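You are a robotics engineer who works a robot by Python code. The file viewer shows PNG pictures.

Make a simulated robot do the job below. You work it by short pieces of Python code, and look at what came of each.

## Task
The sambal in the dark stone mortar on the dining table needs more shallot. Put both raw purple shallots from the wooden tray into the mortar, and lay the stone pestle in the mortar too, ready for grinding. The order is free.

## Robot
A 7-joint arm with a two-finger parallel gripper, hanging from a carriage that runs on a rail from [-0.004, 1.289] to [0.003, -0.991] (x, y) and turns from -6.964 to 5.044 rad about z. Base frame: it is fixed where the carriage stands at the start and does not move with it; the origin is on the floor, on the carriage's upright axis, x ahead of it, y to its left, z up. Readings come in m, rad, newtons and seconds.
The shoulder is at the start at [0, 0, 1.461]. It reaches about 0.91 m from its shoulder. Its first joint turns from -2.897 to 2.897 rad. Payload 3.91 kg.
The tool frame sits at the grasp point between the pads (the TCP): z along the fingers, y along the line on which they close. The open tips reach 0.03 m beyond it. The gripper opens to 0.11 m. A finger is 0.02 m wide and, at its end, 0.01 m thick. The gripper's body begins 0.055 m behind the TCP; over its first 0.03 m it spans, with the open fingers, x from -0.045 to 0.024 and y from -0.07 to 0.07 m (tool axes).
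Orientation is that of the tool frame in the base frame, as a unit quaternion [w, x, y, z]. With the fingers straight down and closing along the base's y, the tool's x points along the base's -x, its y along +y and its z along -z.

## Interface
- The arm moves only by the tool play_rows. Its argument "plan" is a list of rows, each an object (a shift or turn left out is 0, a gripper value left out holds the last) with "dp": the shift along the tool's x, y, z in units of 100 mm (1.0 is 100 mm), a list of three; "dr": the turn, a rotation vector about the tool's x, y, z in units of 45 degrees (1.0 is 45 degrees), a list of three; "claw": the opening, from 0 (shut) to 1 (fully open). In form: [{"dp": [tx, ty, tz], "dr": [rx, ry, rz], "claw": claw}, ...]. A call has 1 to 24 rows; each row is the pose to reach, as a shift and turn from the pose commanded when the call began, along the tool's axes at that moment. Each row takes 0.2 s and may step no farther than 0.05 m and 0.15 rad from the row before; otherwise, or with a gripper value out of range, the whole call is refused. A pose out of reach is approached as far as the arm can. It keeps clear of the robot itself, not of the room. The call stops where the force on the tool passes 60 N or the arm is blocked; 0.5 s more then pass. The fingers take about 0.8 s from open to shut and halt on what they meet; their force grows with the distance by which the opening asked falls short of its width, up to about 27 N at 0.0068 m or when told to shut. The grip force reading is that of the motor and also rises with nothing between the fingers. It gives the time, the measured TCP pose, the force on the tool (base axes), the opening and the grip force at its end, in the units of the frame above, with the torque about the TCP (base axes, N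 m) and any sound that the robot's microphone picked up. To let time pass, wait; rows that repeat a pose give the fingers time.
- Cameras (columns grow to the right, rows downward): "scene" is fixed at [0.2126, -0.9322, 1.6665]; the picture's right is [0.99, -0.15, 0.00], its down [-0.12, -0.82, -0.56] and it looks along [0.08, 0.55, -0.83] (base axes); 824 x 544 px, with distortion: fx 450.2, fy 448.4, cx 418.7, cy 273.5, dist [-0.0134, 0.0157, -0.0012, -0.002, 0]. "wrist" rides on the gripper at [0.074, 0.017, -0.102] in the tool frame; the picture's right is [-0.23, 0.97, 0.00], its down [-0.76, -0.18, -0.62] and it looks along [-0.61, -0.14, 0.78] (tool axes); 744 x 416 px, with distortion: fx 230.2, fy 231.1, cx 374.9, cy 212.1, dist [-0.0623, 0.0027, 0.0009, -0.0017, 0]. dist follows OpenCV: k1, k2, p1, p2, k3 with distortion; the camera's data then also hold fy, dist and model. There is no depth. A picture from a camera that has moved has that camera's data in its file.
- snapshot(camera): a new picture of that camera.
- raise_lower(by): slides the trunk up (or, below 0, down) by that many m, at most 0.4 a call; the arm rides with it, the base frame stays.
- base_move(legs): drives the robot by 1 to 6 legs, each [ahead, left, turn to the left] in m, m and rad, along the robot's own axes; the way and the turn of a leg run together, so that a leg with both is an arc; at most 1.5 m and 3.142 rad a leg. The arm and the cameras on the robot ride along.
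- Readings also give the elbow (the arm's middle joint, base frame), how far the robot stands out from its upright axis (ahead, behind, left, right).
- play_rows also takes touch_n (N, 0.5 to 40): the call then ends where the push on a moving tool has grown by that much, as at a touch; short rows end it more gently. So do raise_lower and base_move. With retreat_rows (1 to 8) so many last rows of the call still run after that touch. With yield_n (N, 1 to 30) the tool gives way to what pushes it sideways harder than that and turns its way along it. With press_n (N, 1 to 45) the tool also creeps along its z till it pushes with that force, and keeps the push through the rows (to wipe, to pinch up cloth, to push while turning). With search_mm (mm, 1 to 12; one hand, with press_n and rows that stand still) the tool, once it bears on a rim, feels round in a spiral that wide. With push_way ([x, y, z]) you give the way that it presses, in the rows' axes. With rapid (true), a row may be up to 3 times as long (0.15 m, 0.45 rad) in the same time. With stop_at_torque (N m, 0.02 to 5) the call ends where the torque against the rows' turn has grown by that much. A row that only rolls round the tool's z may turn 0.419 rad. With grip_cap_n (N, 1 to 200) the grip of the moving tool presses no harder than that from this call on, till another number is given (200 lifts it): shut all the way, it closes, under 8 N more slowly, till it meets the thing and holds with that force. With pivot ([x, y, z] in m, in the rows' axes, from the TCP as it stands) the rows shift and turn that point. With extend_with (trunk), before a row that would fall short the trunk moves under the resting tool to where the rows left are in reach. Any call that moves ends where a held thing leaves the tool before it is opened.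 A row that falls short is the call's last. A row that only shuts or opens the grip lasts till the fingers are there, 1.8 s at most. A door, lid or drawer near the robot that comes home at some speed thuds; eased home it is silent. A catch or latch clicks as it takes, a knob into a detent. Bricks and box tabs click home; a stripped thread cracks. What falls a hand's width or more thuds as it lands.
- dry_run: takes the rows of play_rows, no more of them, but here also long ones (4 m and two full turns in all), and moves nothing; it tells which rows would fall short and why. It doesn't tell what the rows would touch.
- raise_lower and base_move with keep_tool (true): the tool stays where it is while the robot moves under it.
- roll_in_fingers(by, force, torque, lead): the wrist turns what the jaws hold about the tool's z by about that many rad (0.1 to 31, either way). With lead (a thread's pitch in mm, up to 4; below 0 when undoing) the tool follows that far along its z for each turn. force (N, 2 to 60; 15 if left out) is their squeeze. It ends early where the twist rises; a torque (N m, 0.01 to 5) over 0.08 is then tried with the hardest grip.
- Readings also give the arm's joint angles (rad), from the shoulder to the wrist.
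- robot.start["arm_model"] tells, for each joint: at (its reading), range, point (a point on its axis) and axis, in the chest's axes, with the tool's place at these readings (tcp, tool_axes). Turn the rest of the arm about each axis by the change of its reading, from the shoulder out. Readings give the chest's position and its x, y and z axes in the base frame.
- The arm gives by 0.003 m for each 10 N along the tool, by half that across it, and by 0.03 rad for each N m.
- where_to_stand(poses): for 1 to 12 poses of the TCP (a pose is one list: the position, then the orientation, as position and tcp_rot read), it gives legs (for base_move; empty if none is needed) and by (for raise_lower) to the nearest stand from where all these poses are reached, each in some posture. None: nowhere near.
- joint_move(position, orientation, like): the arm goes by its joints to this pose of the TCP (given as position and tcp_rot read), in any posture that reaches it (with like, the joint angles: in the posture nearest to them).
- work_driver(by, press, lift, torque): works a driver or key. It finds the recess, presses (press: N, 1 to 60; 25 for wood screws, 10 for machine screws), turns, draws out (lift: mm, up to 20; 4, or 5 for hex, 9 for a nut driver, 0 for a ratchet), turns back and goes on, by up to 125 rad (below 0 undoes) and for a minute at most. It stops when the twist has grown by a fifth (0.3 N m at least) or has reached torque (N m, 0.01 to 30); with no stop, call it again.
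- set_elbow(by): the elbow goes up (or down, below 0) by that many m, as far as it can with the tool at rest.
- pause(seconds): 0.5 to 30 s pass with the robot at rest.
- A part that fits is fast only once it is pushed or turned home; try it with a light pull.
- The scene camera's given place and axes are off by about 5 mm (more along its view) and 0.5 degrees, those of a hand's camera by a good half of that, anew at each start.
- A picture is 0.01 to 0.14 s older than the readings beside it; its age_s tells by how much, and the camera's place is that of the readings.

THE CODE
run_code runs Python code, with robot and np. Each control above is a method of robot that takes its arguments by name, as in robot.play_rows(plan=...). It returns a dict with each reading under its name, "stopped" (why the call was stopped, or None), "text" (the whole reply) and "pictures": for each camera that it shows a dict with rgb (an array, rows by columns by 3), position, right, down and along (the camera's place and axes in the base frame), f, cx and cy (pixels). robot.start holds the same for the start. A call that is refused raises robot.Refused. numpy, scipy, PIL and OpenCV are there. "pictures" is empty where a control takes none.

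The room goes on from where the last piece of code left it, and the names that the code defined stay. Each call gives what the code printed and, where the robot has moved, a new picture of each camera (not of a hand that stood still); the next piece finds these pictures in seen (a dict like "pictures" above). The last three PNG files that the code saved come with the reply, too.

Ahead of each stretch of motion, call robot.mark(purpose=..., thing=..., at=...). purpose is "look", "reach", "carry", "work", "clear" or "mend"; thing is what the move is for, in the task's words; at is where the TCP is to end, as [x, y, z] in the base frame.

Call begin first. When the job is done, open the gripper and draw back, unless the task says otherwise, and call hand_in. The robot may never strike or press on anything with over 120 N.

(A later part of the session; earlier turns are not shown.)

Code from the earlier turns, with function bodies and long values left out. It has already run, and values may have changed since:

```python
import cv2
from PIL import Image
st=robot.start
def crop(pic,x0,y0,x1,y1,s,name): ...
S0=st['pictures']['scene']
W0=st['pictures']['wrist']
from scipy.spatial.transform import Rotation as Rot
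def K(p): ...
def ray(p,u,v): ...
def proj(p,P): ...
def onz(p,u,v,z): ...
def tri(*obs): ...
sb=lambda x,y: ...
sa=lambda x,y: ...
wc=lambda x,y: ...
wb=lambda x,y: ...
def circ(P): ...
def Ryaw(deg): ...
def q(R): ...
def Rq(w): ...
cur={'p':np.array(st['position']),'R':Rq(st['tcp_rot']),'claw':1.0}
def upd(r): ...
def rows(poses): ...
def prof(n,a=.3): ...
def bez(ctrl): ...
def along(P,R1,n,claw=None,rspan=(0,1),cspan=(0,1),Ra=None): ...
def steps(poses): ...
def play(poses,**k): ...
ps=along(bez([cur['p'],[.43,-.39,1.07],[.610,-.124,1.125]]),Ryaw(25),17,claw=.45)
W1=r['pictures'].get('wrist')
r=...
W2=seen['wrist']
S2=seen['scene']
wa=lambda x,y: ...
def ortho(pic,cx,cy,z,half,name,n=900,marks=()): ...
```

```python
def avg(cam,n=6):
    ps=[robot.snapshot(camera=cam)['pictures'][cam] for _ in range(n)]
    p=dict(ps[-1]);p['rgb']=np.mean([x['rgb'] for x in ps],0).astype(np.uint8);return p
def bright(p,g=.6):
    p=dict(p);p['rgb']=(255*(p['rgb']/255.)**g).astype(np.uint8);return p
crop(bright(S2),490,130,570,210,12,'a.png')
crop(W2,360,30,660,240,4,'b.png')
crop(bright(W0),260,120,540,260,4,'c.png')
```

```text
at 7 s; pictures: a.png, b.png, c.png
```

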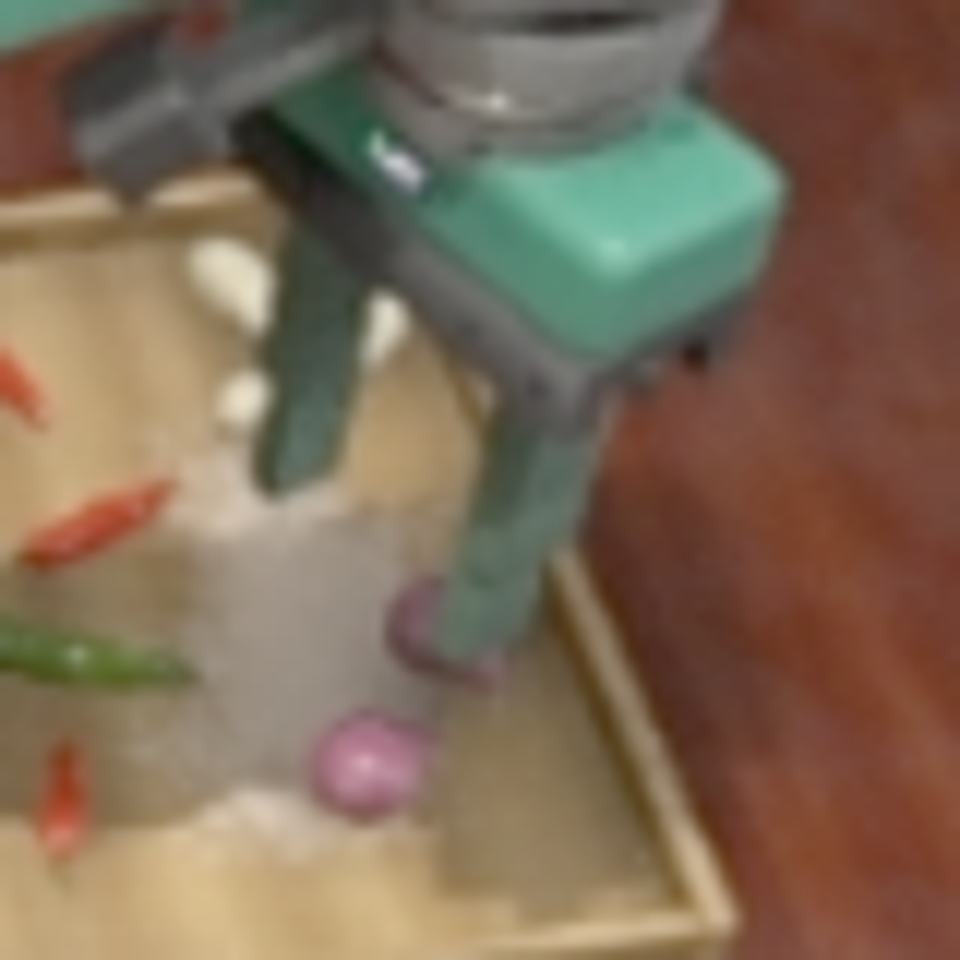

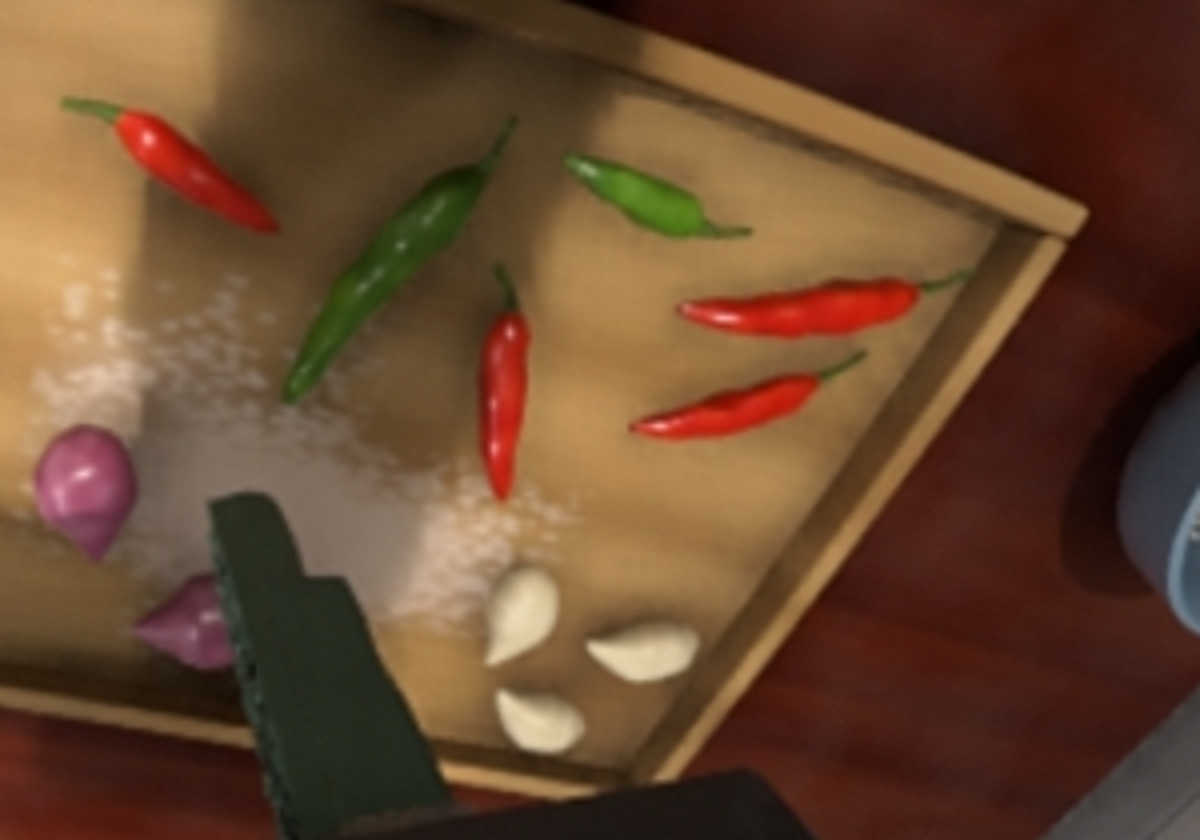

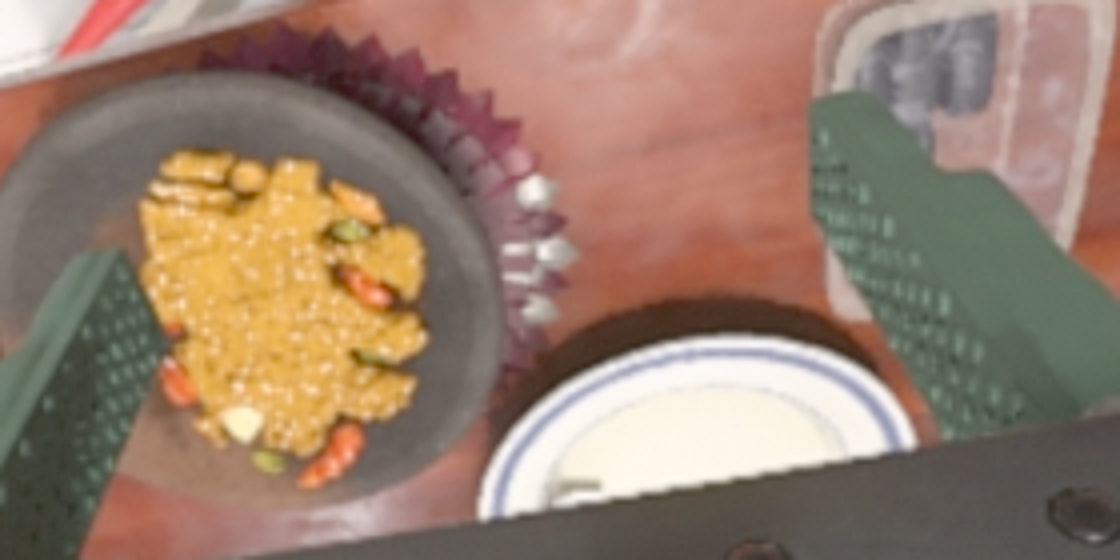

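```python
from scipy.optimize import least_squares
W0['tp']=np.array(st['position']);W0['tR']=Rq(st['tcp_rot']);W2['tp']=cur['p'].copy();W2['tR']=cur['R']
w2b=lambda x,y:(W2,360+x/4-.5,30+y/4-.5)
w0c=lambda x,y:(W0,260+x/4-.5,120+y/4-.5)
s2a=lambda x,y:(S2,490+x/12-.5,130+y/12-.5)
feat={
'lime':[(S0,443.5,158.5),wb(481,290)],
'garlicM':[sb(508,374),wc(562,503)],'chM':[sb(338,225),wc(686,367)],'chM2':[sb(545,270),wc(655,535)],'grM':[sb(266,228),wc(668,311)],'ball':[sb(195,305),wc(568,256)],
'grM2':[sb(554,346),wc(589,541)],
'speck':[sb(102,6),wc(991,42)],
'tc1':[sa(120,156),wb(472,391),w2b(1090,210)],
'c1tip':[sa(284,300),wb(280,468),w2b(678,311)],'c1base':[sa(204,203),wb(399,427),w2b(920,292)],
'c2tip':[sa(351,283),wb(270,503),w2b(628,428)],'c2base':[sa(274,217),w2b(820,380)],
'c3tip':[sa(440,321),w2b(503,502)],'c3base':[sa(333,372),w2b(512,312)],
'c4tip':[sa(366,490),w2b(279,232)],'c4base':[sa(360,570),w2b(120,118)],
'gtip':[sa(456,452),w2b(288,404)],
'A':[sa(565,512),wa(489,302)],'Atip':[sa(615,490),wa(505,428)],'Btip':[sa(649,459),wa(555,523)],
'g1':[sa(497,265),w2b(524,608)],'g2':[sa(473,186),w2b(650,651)],'g3':[sa(566,209),w2b(543,723)],
}
def tipP(W,sx,sy,w,e): return W['tp']+W['tR'].apply([sx*(.01+e[0]),sy*(w/2+e[1]),.03+e[2]])
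known=[(W2,1,-1,.0488,wa(202,436)),(W2,-1,-1,.0488,wa(256,572)),(W2,1,1,.0488,wa(674,332)),
(W0,1,-1,.1101,w0c(125,249)),(W0,-1,-1,.1101,w0c(168,342)),(W0,1,1,.1101,w0c(810,101)),(W0,-1,1,.1101,w0c(812,212)),
(W2,1,1,.0488,s2a(277,497)),(W2,-1,1,.0488,s2a(335,470))]
def corr(p,x=None):
    x=X if x is None else x
    p2=dict(p)
    if p['f']>300: dR=Rot.from_rotvec(x[3:6]);dp=x[0:3]
    else:
        M=np.stack([p['right'],p['down'],p['along']],1);dR=Rot.from_rotvec(M@x[9:12]);dp=M@x[6:9]
    p2['position']=p['position']+dp
    for k in('right','down','along'):p2[k]=dR.apply(p[k])
    return p2
def BA():
    names=list(feat)
    x0=np.r_[np.zeros(15),np.concatenate([tri(*feat[n])[0] for n in names])]
    def res(x):
        r=[x[0:3]/.005,x[3:6]/.007,x[6:9]/.0025,x[9:12]/.004,x[12:15]/.001]
        for i,n in enumerate(names):
            for p,u,v in feat[n]: r.append((proj(corr(p,x),x[15+3*i:18+3*i])[0]-[u,v])/(.4 if p['f']>300 else .7))
        for W,sx,sy,w,(p,u,v) in known: r.append((proj(corr(p,x),tipP(W,sx,sy,w,x[12:15]))[0]-[u,v])/.6)
        return np.concatenate(r)
    s=least_squares(res,x0,loss='soft_l1',x_scale=.003)
    sd=np.sqrt(np.diag(np.linalg.inv(s.jac.T@s.jac)))
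    print(s.x[:15],sd[:15],'rms',np.sqrt(np.mean(s.fun**2)))
    for i,n in enumerate(names):print(n,s.x[15+3*i:18+3*i],sd[15+3*i:18+3*i])
    return s.x[:15]
X=BA()
```

```text
[ 0.0014  0.0018  0.0001 -0.0026  0.0014 -0.0081  0.0011 -0.0014  0.0017
  0.0024 -0.0046  0.0005 -0.0001  0.0005 -0.0003] [0.0038 0.0035 0.004  0.0035 0.0046 0.0042 0.0004 0.001  0.002  0.004
 0.0019 0.003  0.0005 0.0006 0.001 ] rms 0.9844539035195606
lime [0.4405 0.0463 0.7715] [0.0021 0.004  0.0041]
garlicM [ 0.3098 -0.6082  0.8015] [0.0025 0.0016 0.0036]
chM [ 0.2521 -0.5295  0.7955] [0.0022 0.0014 0.0038]
chM2 [ 0.3325 -0.5689  0.8086] [0.0024 0.0014 0.0035]
grM [ 0.222  -0.5277  0.799 ] [0.0021 0.0014 0.0039]
ball [ 0.1887 -0.5582  0.8003] [0.002  0.0016 0.0039]
grM2 [ 0.3298 -0.6017  0.808 ] [0.0025 0.0015 0.0035]
speck [ 0.1604 -0.3798  0.7504] [0.0017 0.0015 0.0057]
tc1 [0.5114 0.0788 0.7678] [0.0012 0.0024 0.003 ]
c1tip [0.5561 0.0059 0.7581] [0.0012 0.002  0.0033]
c1base [0.5373 0.0574 0.7613] [0.0011 0.0023 0.0032]
c2tip [0.583  0.0094 0.7587] [0.0013 0.0025 0.0037]
c2base [0.5607 0.0458 0.7623] [0.0014 0.0052 0.006 ]
c3tip [ 0.6092 -0.0104  0.7555] [0.0021 0.0033 0.0051]
c3base [ 0.5658 -0.0304  0.7557] [0.0013 0.0022 0.0041]
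c4tip [ 0.5625 -0.0876  0.7552] [0.0012 0.0011 0.003 ]
c4base [ 0.5491 -0.1262  0.7581] [0.0012 0.0008 0.0027]
gtip [ 0.5985 -0.0723  0.7527] [0.0015 0.0014 0.0034]
A [ 0.6233 -0.1167  0.7641] [0.0015 0.0009 0.0029]
Atip [ 0.6442 -0.1092  0.7642] [0.0017 0.001  0.0029]
Btip [ 0.6606 -0.0963  0.764 ] [0.0019 0.0012 0.0031]
g1 [0.632  0.0036 0.7659] [0.0032 0.0047 0.0064]
g2 [0.6342 0.042  0.7697] [0.0053 0.01   0.0108]
g3 [0.6667 0.0302 0.7641] [0.0041 0.0057 0.0068]
at 7 s; pictures: none, as the robot has not moved
```

```python
robot.mark(purpose='reach',thing='first purple shallot',at=[.623,-.117,.787])
ps=along(bez([cur['p'],[.622,-.117,.848],[.6228,-.1168,.815]]),Ryaw(20),5)
r=play(ps)
```

```text
clock: 8.9
position: [0.6229, -0.1153, 0.8115]
tcp_rot: [0.0, -0.172, 0.985, 0.0]
ft_force: [0.9, 0.4, -0.3]
wrist_torque: [0.02, -0.02, -0.02]
gripper_width: 0.0488
finger_force: 0.0
joint angles: [0.363, 0.855, -0.398, 0.922, 0.304, -1.728, -0.389]
elbow: [0.2759, -0.0893, 0.9969]
joints allow a turn about the tool's z of: [3.665, -2.793]
trunk travel left (down, up): [-0.129, 0.451]
robot x, y, heading: [-0.0, 0.0018, 0.004]
stands out: [0.67, 0.097, 0.094, 0.177]
chest position: [0.0001, 0.0003, 1.2067]
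chest axes: [[1.0, 0.0, 0.0001], [0.0, 1.0, 0.0001], [-0.0001, -0.0001, 1.0]]
at 9 s; pictures: scene, wrist
```

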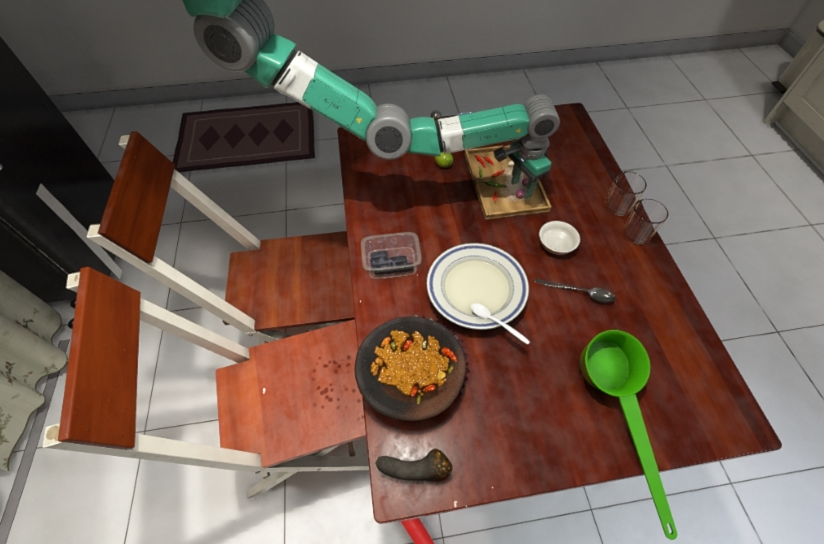

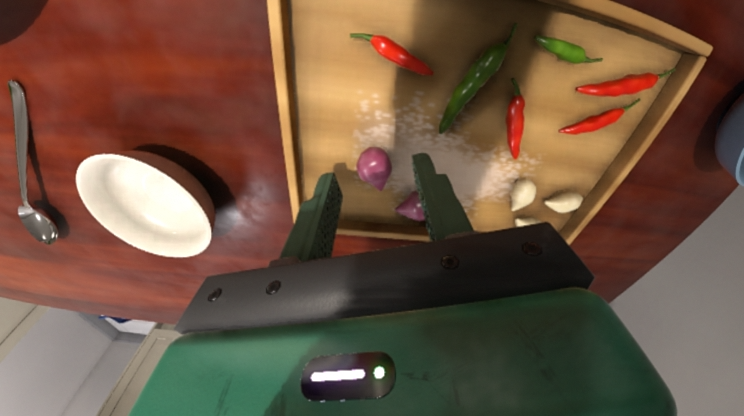

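```python
W3=seen['wrist'];S3=seen['scene'];W3['tp']=cur['p'].copy();W3['tR']=cur['R']
crop(W3,300,100,480,240,6,'a.png')
crop(W3,340,10,720,250,4,'b.png')
```

```text
at 9 s; pictures: a.png, b.png
```

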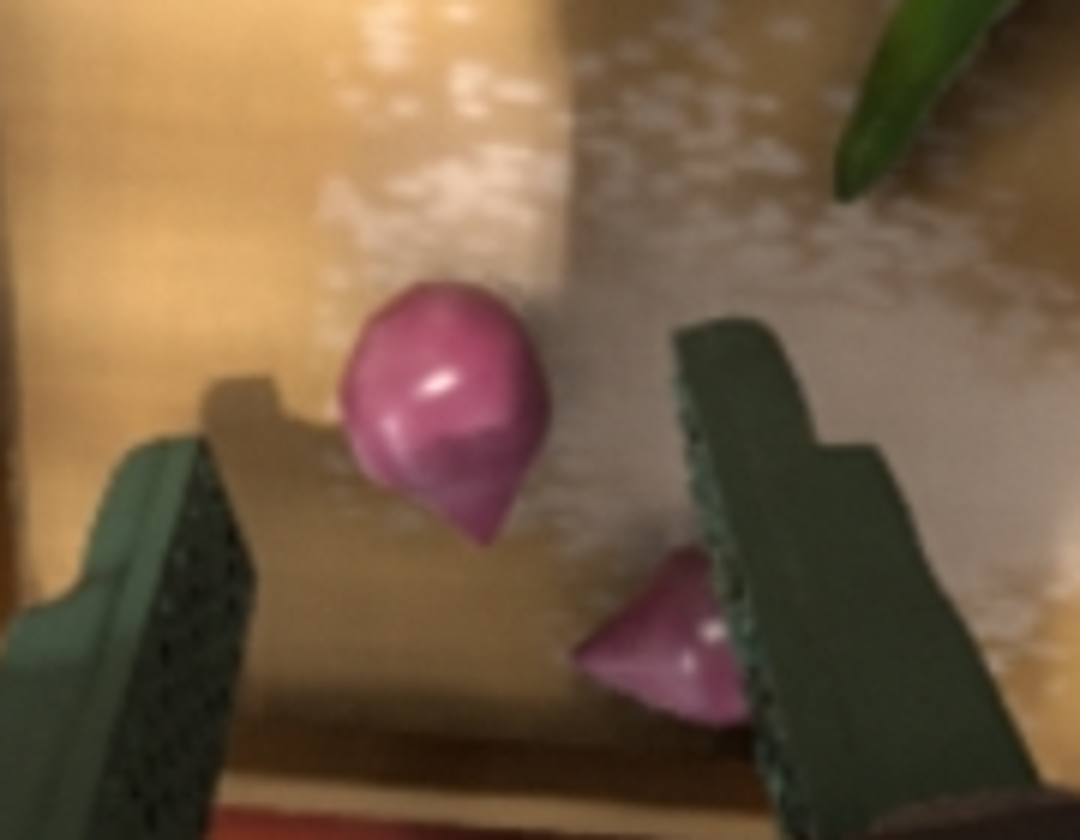

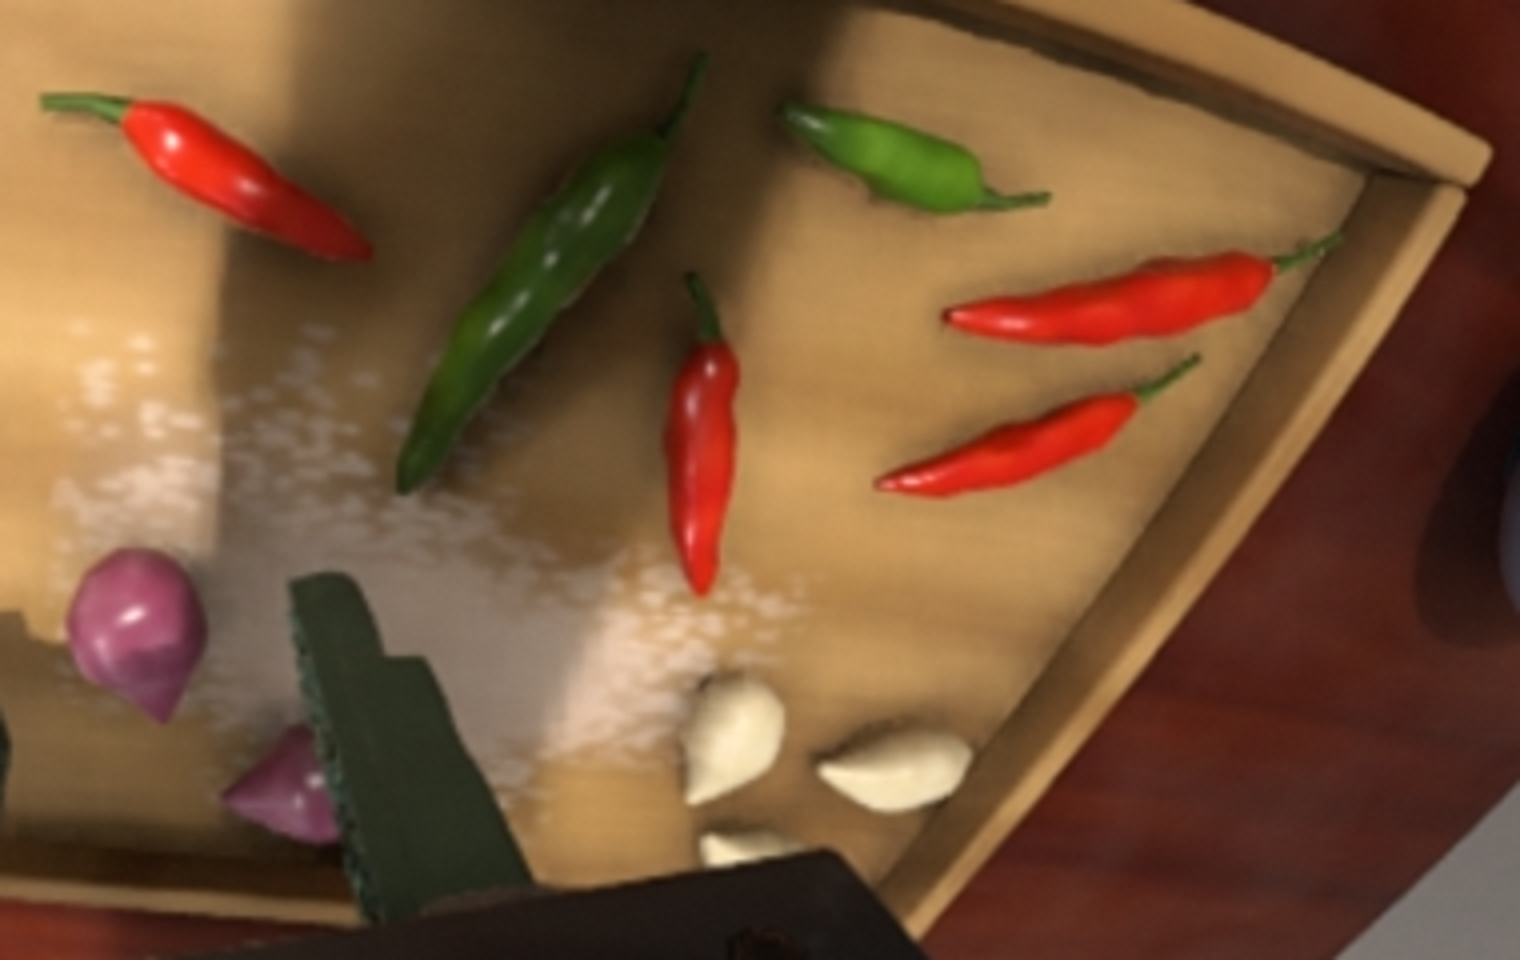

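```python
w3a=lambda x,y:(W3,300+x/6-.5,100+y/6-.5)
w3b=lambda x,y:(W3,340+x/4-.5,10+y/4-.5)
for n,o in dict(tc1=w3b(1496,148),c1tip=w3b(943,318),c1base=w3b(1276,266),c2tip=w3b(874,485),c2base=w3b(1139,398),c3tip=w3b(703,598),c3base=w3b(713,341),c4tip=w3b(374,257),c4base=w3b(127,112),gtip=w3b(403,494),A=w3a(446,396),Atip=w3a(489,549),Btip=w3a(568,657),g1=w3b(737,729),g2=w3b(903,770)).items(): feat[n].append(o)
feat['salt1']=[wa(527,76),w3a(470,77)];feat['salt2']=[w2b(107,268),w3b(141,343)];feat['salt3']=[w2b(164,287),w3b(219,349)];feat['salt4']=[w2b(231,282),w3b(318,333)]
feat['stem4']=[w2b(62,103),w3b(40,101)];feat['stemg']=[w2b(514,116),w3b(703,54)];feat['stem5']=[w2b(752,232),w3b(1051,198)];feat['stem2']=[w2b(866,353),w3b(1200,356)]
feat['floorc']=[w2b(1002,222),w3b(1372,172)];feat['g1tip']=[w2b(488,666),w3b(690,805)]
X=BA()
for z in (.765,.77,.775):
  print(z,[onz(corr(o[0]),o[1],o[2],z) for o in (w3a(230,775),w3a(760,815),wa(260,592),wa(735,672))])
ortho(corr(W3),.63,-.10,.765,.07,'a.png');ortho(corr(S0),.63,-.10,.765,.07,'b.png')
```

```text
[ 0.0017  0.0021  0.001  -0.0027  0.0036 -0.0096  0.0008 -0.0008  0.0022
  0.0075 -0.0032  0.002  -0.0001  0.0004 -0.0003] [0.0039 0.0034 0.0041 0.0035 0.0045 0.0039 0.0004 0.0009 0.0019 0.0025
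 0.0014 0.0026 0.0005 0.0006 0.001 ] rms 0.8529959857141111
lime [0.4405 0.0476 0.7706] [0.0021 0.0039 0.004 ]
garlicM [ 0.3088 -0.6075  0.8002] [0.0024 0.0014 0.0034]
chM [ 0.2511 -0.5288  0.7948] [0.0021 0.0012 0.0036]
chM2 [ 0.3316 -0.5682  0.8073] [0.0024 0.0013 0.0032]
grM [ 0.2209 -0.527   0.7985] [0.002  0.0013 0.0037]
ball [ 0.1876 -0.5574  0.7999] [0.002  0.0014 0.0037]
grM2 [ 0.3289 -0.601   0.8066] [0.0024 0.0013 0.0032]
speck [ 0.1594 -0.3792  0.7506] [0.0017 0.0014 0.0054]
tc1 [0.5113 0.08   0.7673] [0.001  0.0018 0.0025]
c1tip [0.556  0.007  0.7566] [0.001  0.0017 0.0029]
c1base [0.5369 0.058  0.7608] [0.001  0.0019 0.0027]
c2tip [0.5834 0.0107 0.7564] [0.0012 0.0021 0.0033]
c2base [0.5606 0.0469 0.761 ] [0.0011 0.0036 0.004 ]
c3tip [ 0.6092 -0.0097  0.7544] [0.002  0.0032 0.0049]
c3base [ 0.5659 -0.0292  0.7545] [0.0011 0.0022 0.0039]
c4tip [ 0.5622 -0.0871  0.7543] [0.001  0.0008 0.0029]
c4base [ 0.5485 -0.1262  0.7581] [0.0011 0.0005 0.0025]
gtip [ 0.5983 -0.0719  0.7518] [0.0013 0.0011 0.0032]
A [ 0.6231 -0.1167  0.7635] [0.0014 0.0006 0.0026]
Atip [ 0.6442 -0.1089  0.7633] [0.0015 0.0007 0.0026]
Btip [ 0.6607 -0.0959  0.7628] [0.0018 0.0008 0.0028]
g1 [0.6336 0.0073 0.7604] [0.0031 0.0047 0.0062]
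g2 [0.6378 0.0492 0.7614] [0.0029 0.0052 0.0054]
g3 [0.6669 0.0309 0.7627] [0.004  0.0056 0.0068]
salt1 [ 0.5909 -0.1174  0.7479] [0.0035 0.001  0.0136]
salt2 [ 0.5804 -0.1208  0.7432] [0.0027 0.0007 0.0134]
salt3 [ 0.5787 -0.1082  0.7519] [0.0035 0.0021 0.0182]
salt4 [ 0.5855 -0.0795  0.684 ] [0.0139 0.0169 0.0847]
stem4 [ 0.5483 -0.1378  0.7627] [0.001  0.0006 0.0058]
stemg [ 0.5303 -0.0482  0.7569] [0.0011 0.0029 0.0064]
stem5 [0.537  0.0114 0.7605] [0.001  0.0034 0.0046]
stem2 [0.5523 0.0566 0.7585] [0.001  0.0041 0.0043]
floorc [0.5189 0.0733 0.7549] [0.0011 0.0037 0.0038]
g1tip [0.6533 0.0068 0.7599] [0.0041 0.005  0.0066]
0.765 [array([ 0.6857, -0.1413,  0.765 ]), array([ 0.685 , -0.0629,  0.765 ]), array([ 0.6851, -0.1455,  0.765 ]), array([ 0.6848, -0.0545,  0.765 ])]
0.77 [array([ 0.681 , -0.1408,  0.77  ]), array([ 0.6804, -0.065 ,  0.77  ]), array([ 0.6815, -0.1454,  0.77  ]), array([ 0.6813, -0.0566,  0.77  ])]
0.775 [array([ 0.6764, -0.1402,  0.775 ]), array([ 0.6758, -0.067 ,  0.775 ]), array([ 0.678 , -0.1452,  0.775 ]), array([ 0.6777, -0.0586,  0.775 ])]
at 9 s; pictures: a.png, b.png
```

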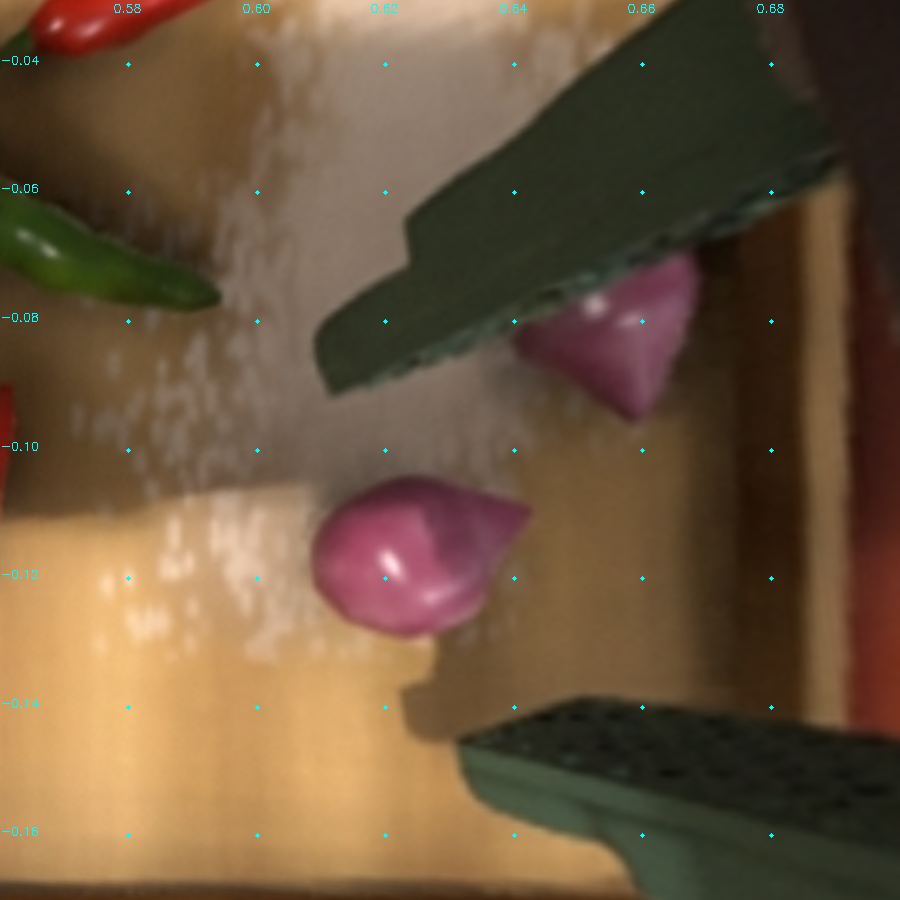

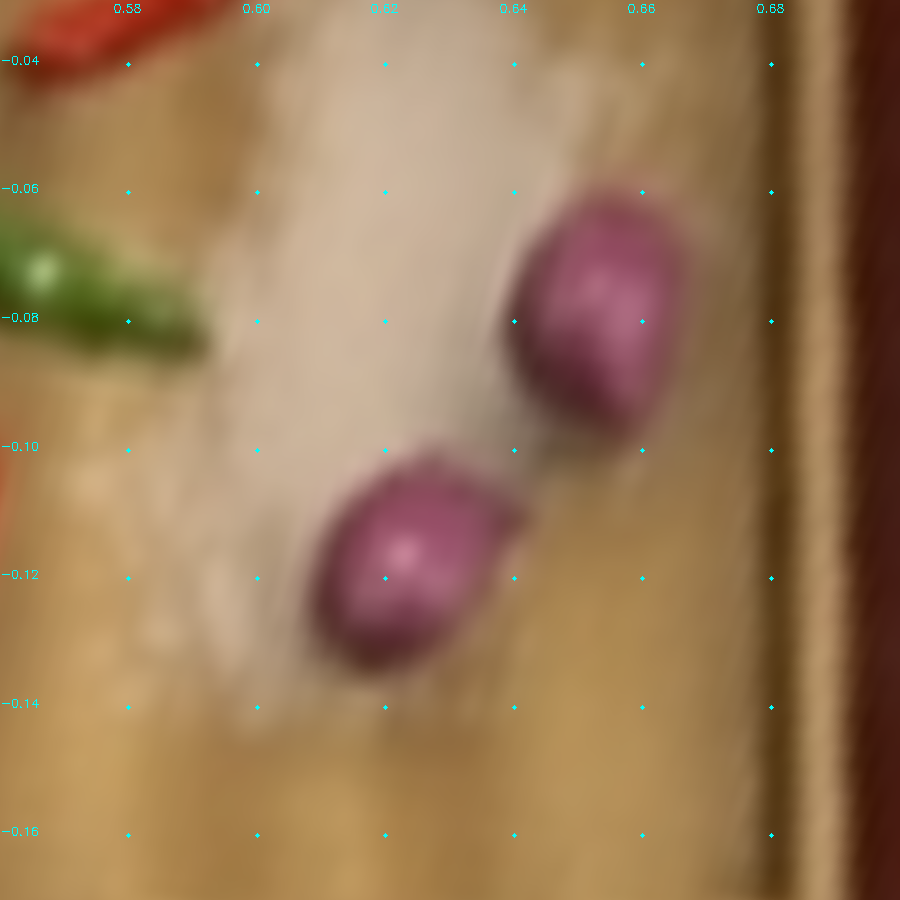

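```python
cmd={'p':np.array([.6226,-.1152,.8114]),'R':cur['R']}
cur['p']=cmd['p'].copy()
meas={}
def play(poses,**k):
    r=robot.play_rows(plan=rows(poses),**k)
    meas['p']=np.array(r['position']);meas['R']=Rq(r['tcp_rot'])
    if r['stopped'] is None and np.linalg.norm(meas['p']-poses[-1][0])<.006:
        cur['p']=np.array(poses[-1][0],float);cur['R']=poses[-1][1]
    else: upd(r)
    for _,_,c in poses:
        if c is not None:cur['claw']=c
    print('stopped',r['stopped']);print('\n'.join(l for l in r['text'].split('\n') if not l.startswith(('chest','stands','robot x','joints allow'))));return r
ps=along(bez([cur['p'],[.6228,-.1167,.786]]),Ryaw(20),4,claw=.38)
r=play(ps,touch_n=5)
if r['stopped'] is None:
    r=play([(cur['p'],cur['R'],0.)],grip_cap_n=10)
```

```text
stopped None
clock: 10.3
position: [0.6227, -0.1169, 0.787]
tcp_rot: [0.0, -0.172, 0.985, 0.0]
ft_force: [-0.4, 0.5, -0.8]
wrist_torque: [-0.02, 0.0, 0.01]
gripper_width: 0.043
finger_force: 0.0
joint angles: [0.356, 0.85, -0.398, 0.853, 0.3, -1.658, -0.401]
elbow: [0.2763, -0.0868, 0.9954]
trunk travel left (down, up): [-0.129, 0.451]
stopped None
clock: 12.3
position: [0.6228, -0.1168, 0.7871]
tcp_rot: [0.001, -0.176, 0.984, 0.001]
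ft_force: [0.3, 0.3, 0.0]
mean force: [0.11, -0.05, 0.21]
wrist_torque: [0.01, 0.01, 0.01]
gripper_width: 0.0242
finger_force: 8.4
joint angles: [0.356, 0.85, -0.4, 0.853, 0.3, -1.658, -0.408]
elbow: [0.2763, -0.0868, 0.9954]
trunk travel left (down, up): [-0.129, 0.451]
at 12 s; pictures: scene, wrist
```

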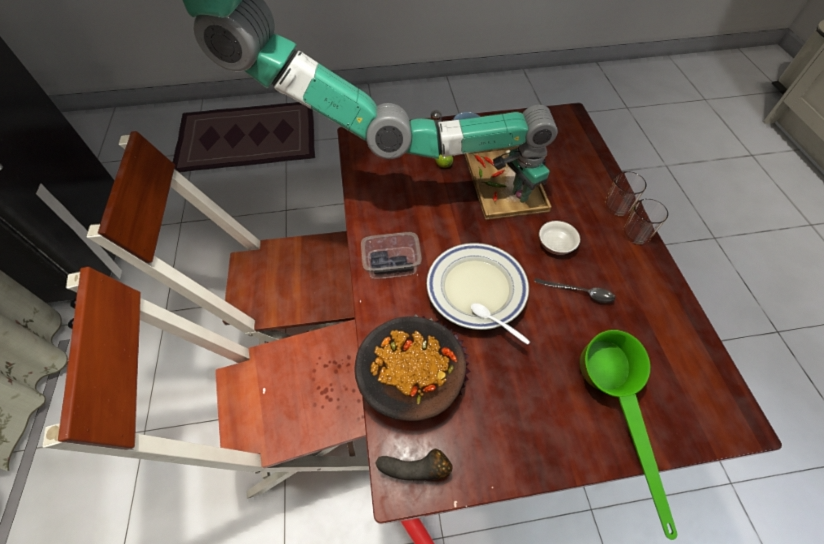

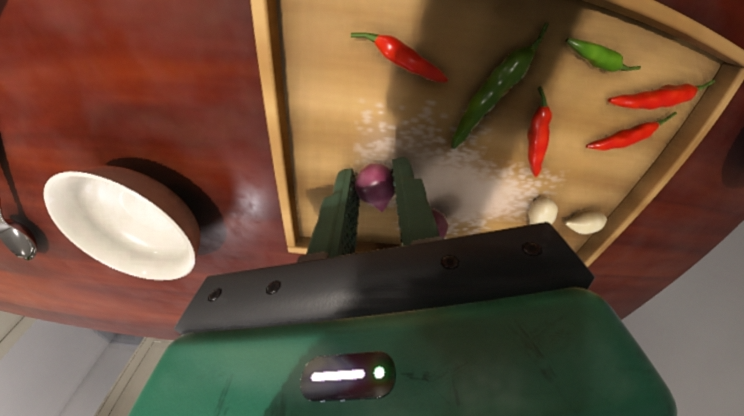

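```python
W4=seen['wrist'];W4['tp']=meas['p'];W4['tR']=meas['R']
P=bez([cur['p'],[.6228,-.1167,.90],[.62,-.13,.92],[.53,-.40,.90],[.30,-.54,.92],[.240,-.558,.868]])
ps=along(P,Ryaw(-30),20,rspan=(.08,.95))
print(steps(ps));print(np.array([p for p,_,_ in ps]))
d=robot.dry_run(plan=rows(ps))['text'];print(d)
if d.startswith('every'):
    robot.mark(purpose='carry',thing='first purple shallot',at=[.240,-.558,.825])
    r=play(ps)
```

```text
(np.float64(0.0431064448995058), 0.06413682862668288)
[[ 0.6228 -0.1167  0.7917]
 [ 0.6227 -0.1171  0.8083]
 [ 0.6217 -0.1202  0.8343]
 [ 0.6162 -0.1345  0.8644]
 [ 0.6026 -0.1651  0.8851]
 [ 0.5839 -0.2019  0.8957]
 [ 0.5627 -0.239   0.9011]
 [ 0.5398 -0.2754  0.9041]
 [ 0.5154 -0.3109  0.9056]
 [ 0.4896 -0.3454  0.9061]
 [ 0.4624 -0.3789  0.906 ]
 [ 0.4338 -0.4111  0.9051]
 [ 0.4037 -0.442   0.9037]
 [ 0.3722 -0.4713  0.9013]
 [ 0.3396 -0.4985  0.8979]
 [ 0.3078 -0.5217  0.8931]
 [ 0.2796 -0.5395  0.8866]
 [ 0.2576 -0.5511  0.8788]
 [ 0.2442 -0.5566  0.8713]
 [ 0.24   -0.558   0.868 ]]
every row is in reach
stopped None
clock: 17.6
position: [0.2394, -0.5605, 0.866]
tcp_rot: [0.002, 0.259, 0.966, 0.002]
ft_force: [-1.0, -0.2, 0.0]
wrist_torque: [-0.03, -0.01, 0.05]
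gripper_width: 0.0238
finger_force: 7.8
joint angles: [1.431, 0.819, -0.48, 1.182, 0.372, -1.916, -0.435]
elbow: [0.0567, -0.2766, 0.9886]
trunk travel left (down, up): [-0.129, 0.451]
at 18 s; pictures: scene, wrist
```

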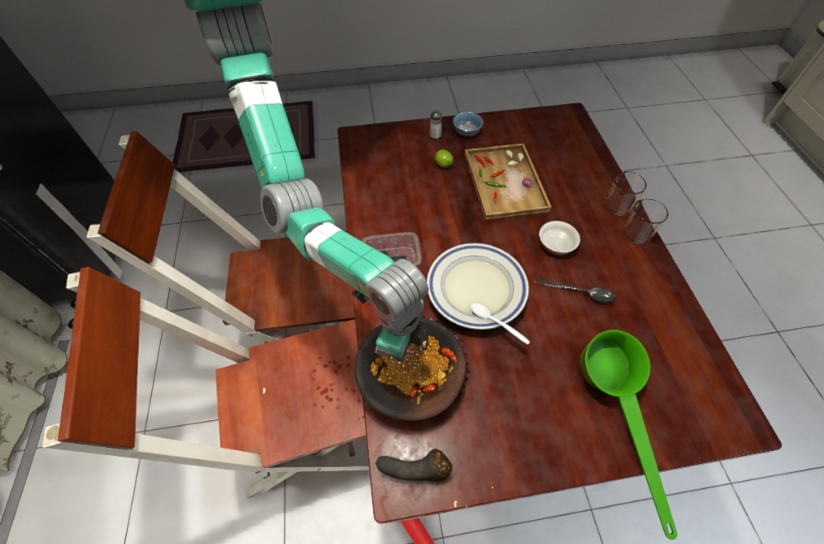

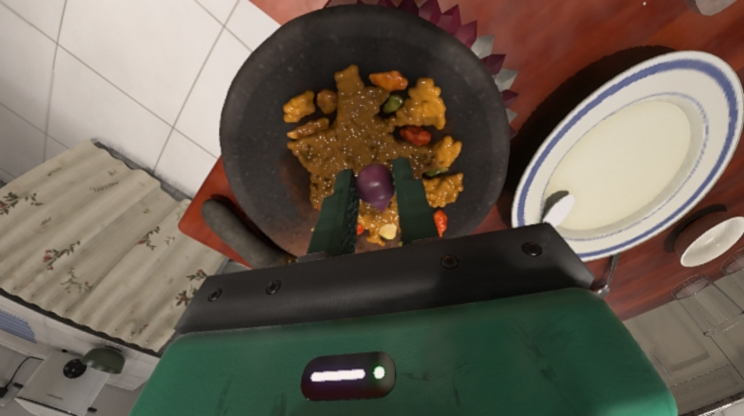

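```python
W5=seen['wrist'];S5=seen['scene'];W5['tp']=meas['p'];W5['tR']=meas['R']
crop(bright(W5,.8),190,0,530,280,4,'a.png')
ortho(corr(W5),.25,-.58,.795,.125,'b.png');ortho(corr(S0),.25,-.58,.795,.125,'c.png')
def patch(pic,cx,cy,z,h=.015,n=30):
    xs=np.linspace(cx-h,cx+h,n);ys=np.linspace(cy+h,cy-h,n);Xx,Y=np.meshgrid(xs,ys)
    uv=proj(pic,np.c_[Xx.ravel(),Y.ravel(),np.full(Xx.size,z)]).reshape(n,n,2).astype(np.float32)
    a=cv2.remap(pic['rgb'],uv[...,0],uv[...,1],cv2.INTER_CUBIC).astype(float)[...,0];a=cv2.GaussianBlur(a,(0,0),1.2);a-=a.mean();return a/np.linalg.norm(a)
zs=np.arange(.77,.82,.001)
for c in [(.19,-.56),(.2,-.58),(.22,-.53),(.25,-.53),(.27,-.52),(.22,-.60),(.22,-.56),(.235,-.615),(.19,-.535),(.225,-.51)]:
    sc=[(patch(corr(W5),*c,z)*patch(corr(S0),*c,z)).sum() for z in zs];print(c,zs[np.argmax(sc)].round(3),np.max(sc).round(2))
```

```text
(0.19, -0.56) 0.799 0.7
(0.2, -0.58) 0.796 0.83
(0.22, -0.53) 0.801 0.78
(0.25, -0.53) 0.799 0.74
(0.27, -0.52) 0.806 0.73
(0.22, -0.6) 0.796 0.71
(0.22, -0.56) 0.795 0.29
(0.235, -0.615) 0.794 0.29
(0.19, -0.535) 0.803 0.92
(0.225, -0.51) 0.806 0.89
at 18 s; pictures: a.png, b.png, c.png
```

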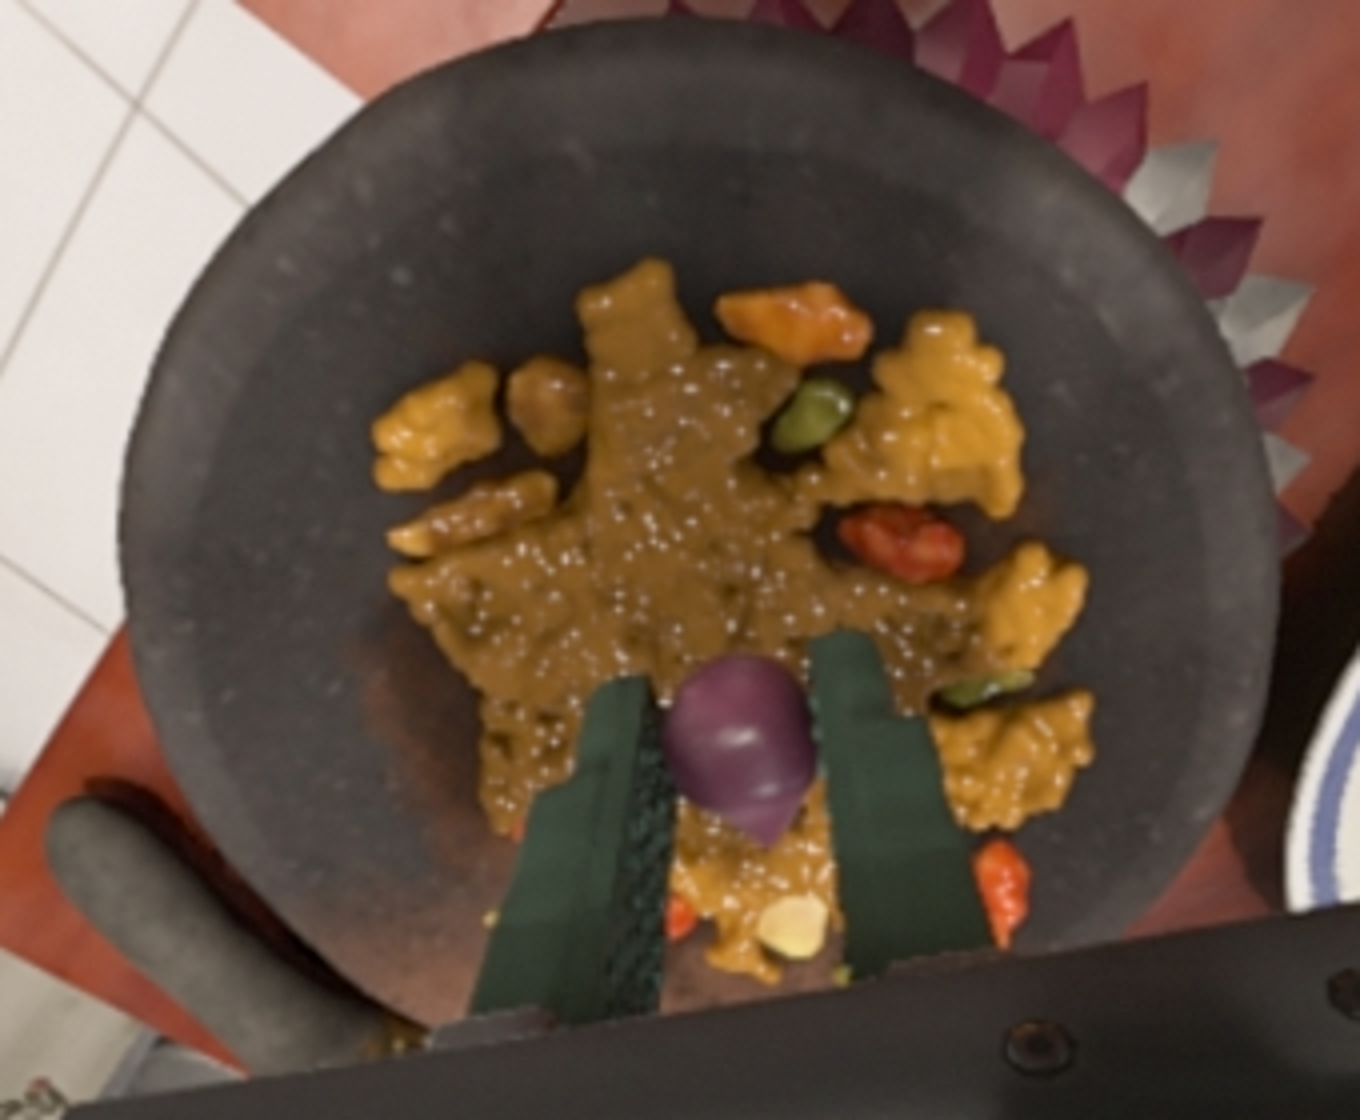

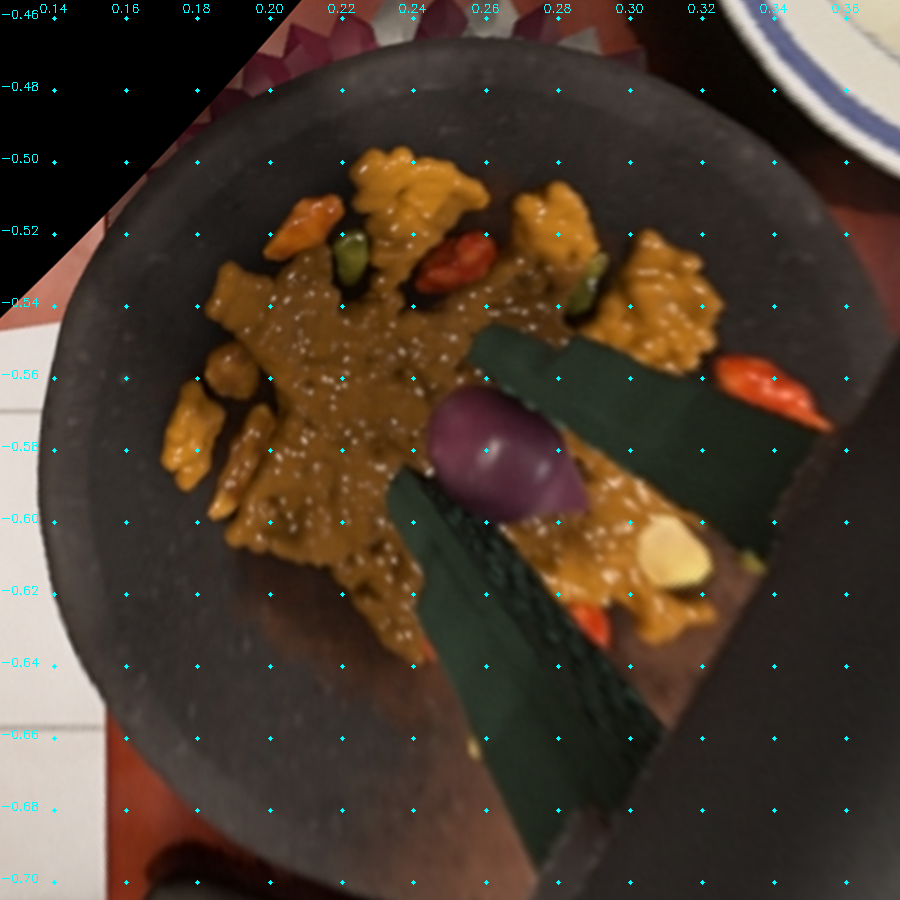

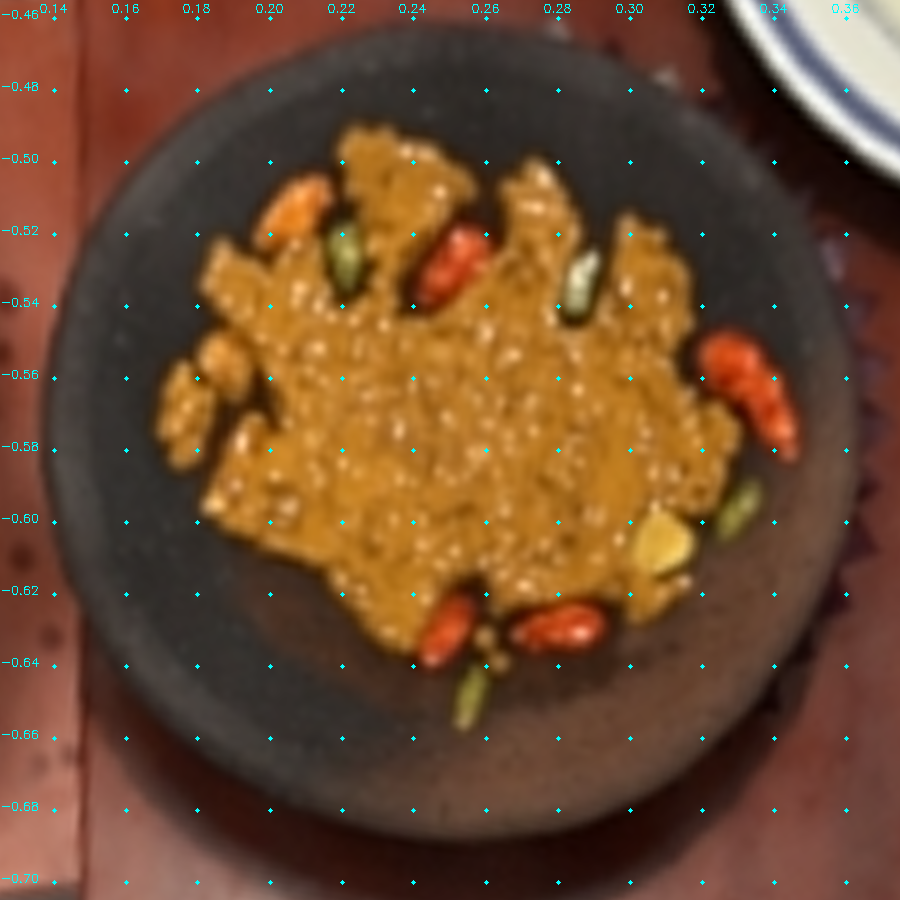

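```python
cur['p']=meas['p'].copy();cur['R']=meas['R']
zs=[.861,.856,.851,.846,.841,.836,.832,.829,.827,.825,.823,.821,.819,.817]
p0=cur['p'].copy()
ps=[(np.r_[p0[:2]+(np.array([.237,-.559])-p0[:2])*min(1,(i+1)/5),z],Ryaw(-30),None) for i,z in enumerate(zs)]
r=play(ps,touch_n=2.5)
```

```text
stopped stopped in row 14: the force on the tool changed by as much as was asked; the commanded pose now lies on the row's line, as far along as the tool got
clock: 21.0
position: [0.2367, -0.5578, 0.8209]
tcp_rot: [-0.002, 0.259, 0.966, -0.001]
ft_force: [-0.1, -1.1, 1.7]
wrist_torque: [0.0, -0.01, -0.03]
gripper_width: 0.0238
finger_force: 8.3
joint angles: [1.428, 0.771, -0.49, 1.127, 0.34, -1.824, -0.454]
elbow: [0.0567, -0.268, 0.9742]
trunk travel left (down, up): [-0.129, 0.451]
stopped in row 14: the force on the tool changed by as much as was asked; the commanded pose now lies on the row's line, as far along as the tool got
at 21 s; pictures: scene, wrist
```

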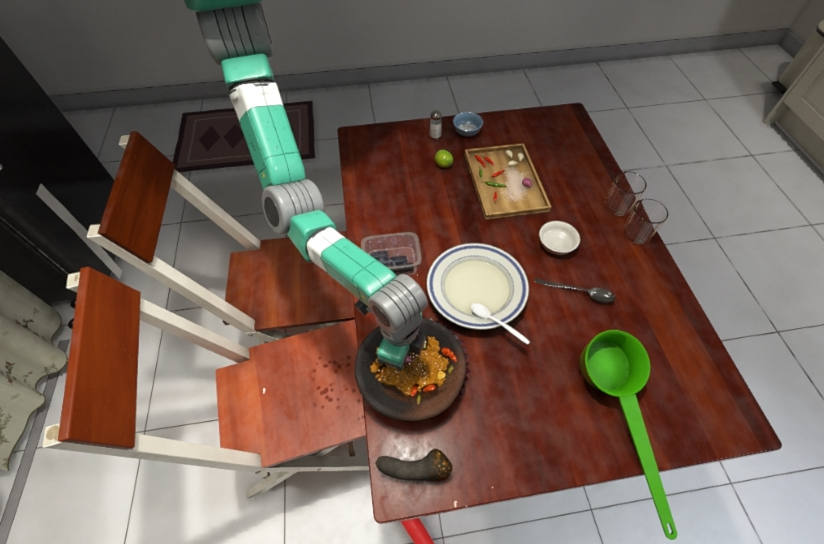

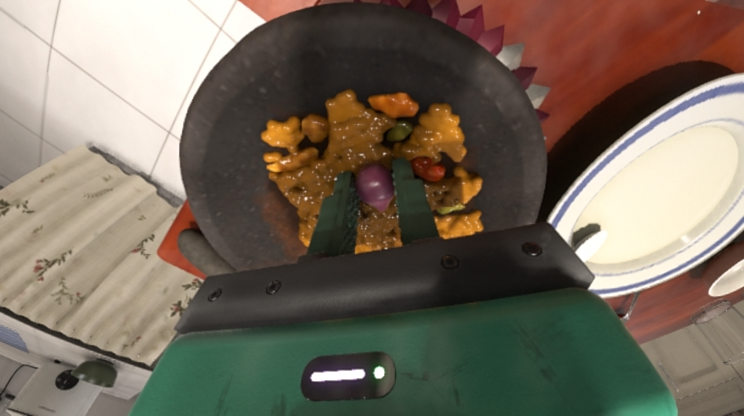

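```python
W6=seen['wrist']
print('B',tri(*[(corr(p),u,v) for p,u,v in (sa(616,418),wa(680,512))]),onz(corr(S0),*sa(616,417)[1:],.7635),onz(corr(W2),*wa(682,512)[1:],.7635))
P=bez([cur['p'],cur['p']+[0,0,.09],[.26,-.55,.91],[.54,-.40,.89],[.64,-.12,.90],[.6525,-.076,.89],[.6525,-.076,.818]])
ps=along(P,Ryaw(-76),22,rspan=(.08,.9))
print(steps(ps));print(np.array([p for p,_,_ in ps]))
print(robot.dry_run(plan=rows(ps+[(np.array([.6535,-.076,.785]),Ryaw(-76),None)]))['text'])
```

```text
B (array([ 0.6545, -0.0747,  0.7623]), [0.0, 0.0]) [ 0.6541 -0.0754  0.7635] [ 0.6538 -0.0747  0.7635]
(np.float64(0.0420923173650728), 0.05689132590403651)
[[ 0.2367 -0.5578  0.826 ]
 [ 0.2376 -0.5574  0.8407]
 [ 0.2441 -0.5541  0.863 ]
 [ 0.2651 -0.5414  0.8814]
 [ 0.2945 -0.5212  0.8906]
 [ 0.3265 -0.4967  0.895 ]
 [ 0.3587 -0.4698  0.8971]
 [ 0.3899 -0.4416  0.8979]
 [ 0.4201 -0.4123  0.898 ]
 [ 0.4493 -0.382   0.8976]
 [ 0.4775 -0.3507  0.8968]
 [ 0.5046 -0.3185  0.8956]
 [ 0.5306 -0.2855  0.8942]
 [ 0.5555 -0.2516  0.8922]
 [ 0.5791 -0.2168  0.8896]
 [ 0.6012 -0.1813  0.8858]
 [ 0.6209 -0.1463  0.8802]
 [ 0.6369 -0.1144  0.8715]
 [ 0.6477 -0.0895  0.8569]
 [ 0.6519 -0.0781  0.8373]
 [ 0.6525 -0.0761  0.8229]
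 [ 0.6525 -0.076   0.818 ]]
every row is in reach
at 24 s; pictures: scene, wrist
```

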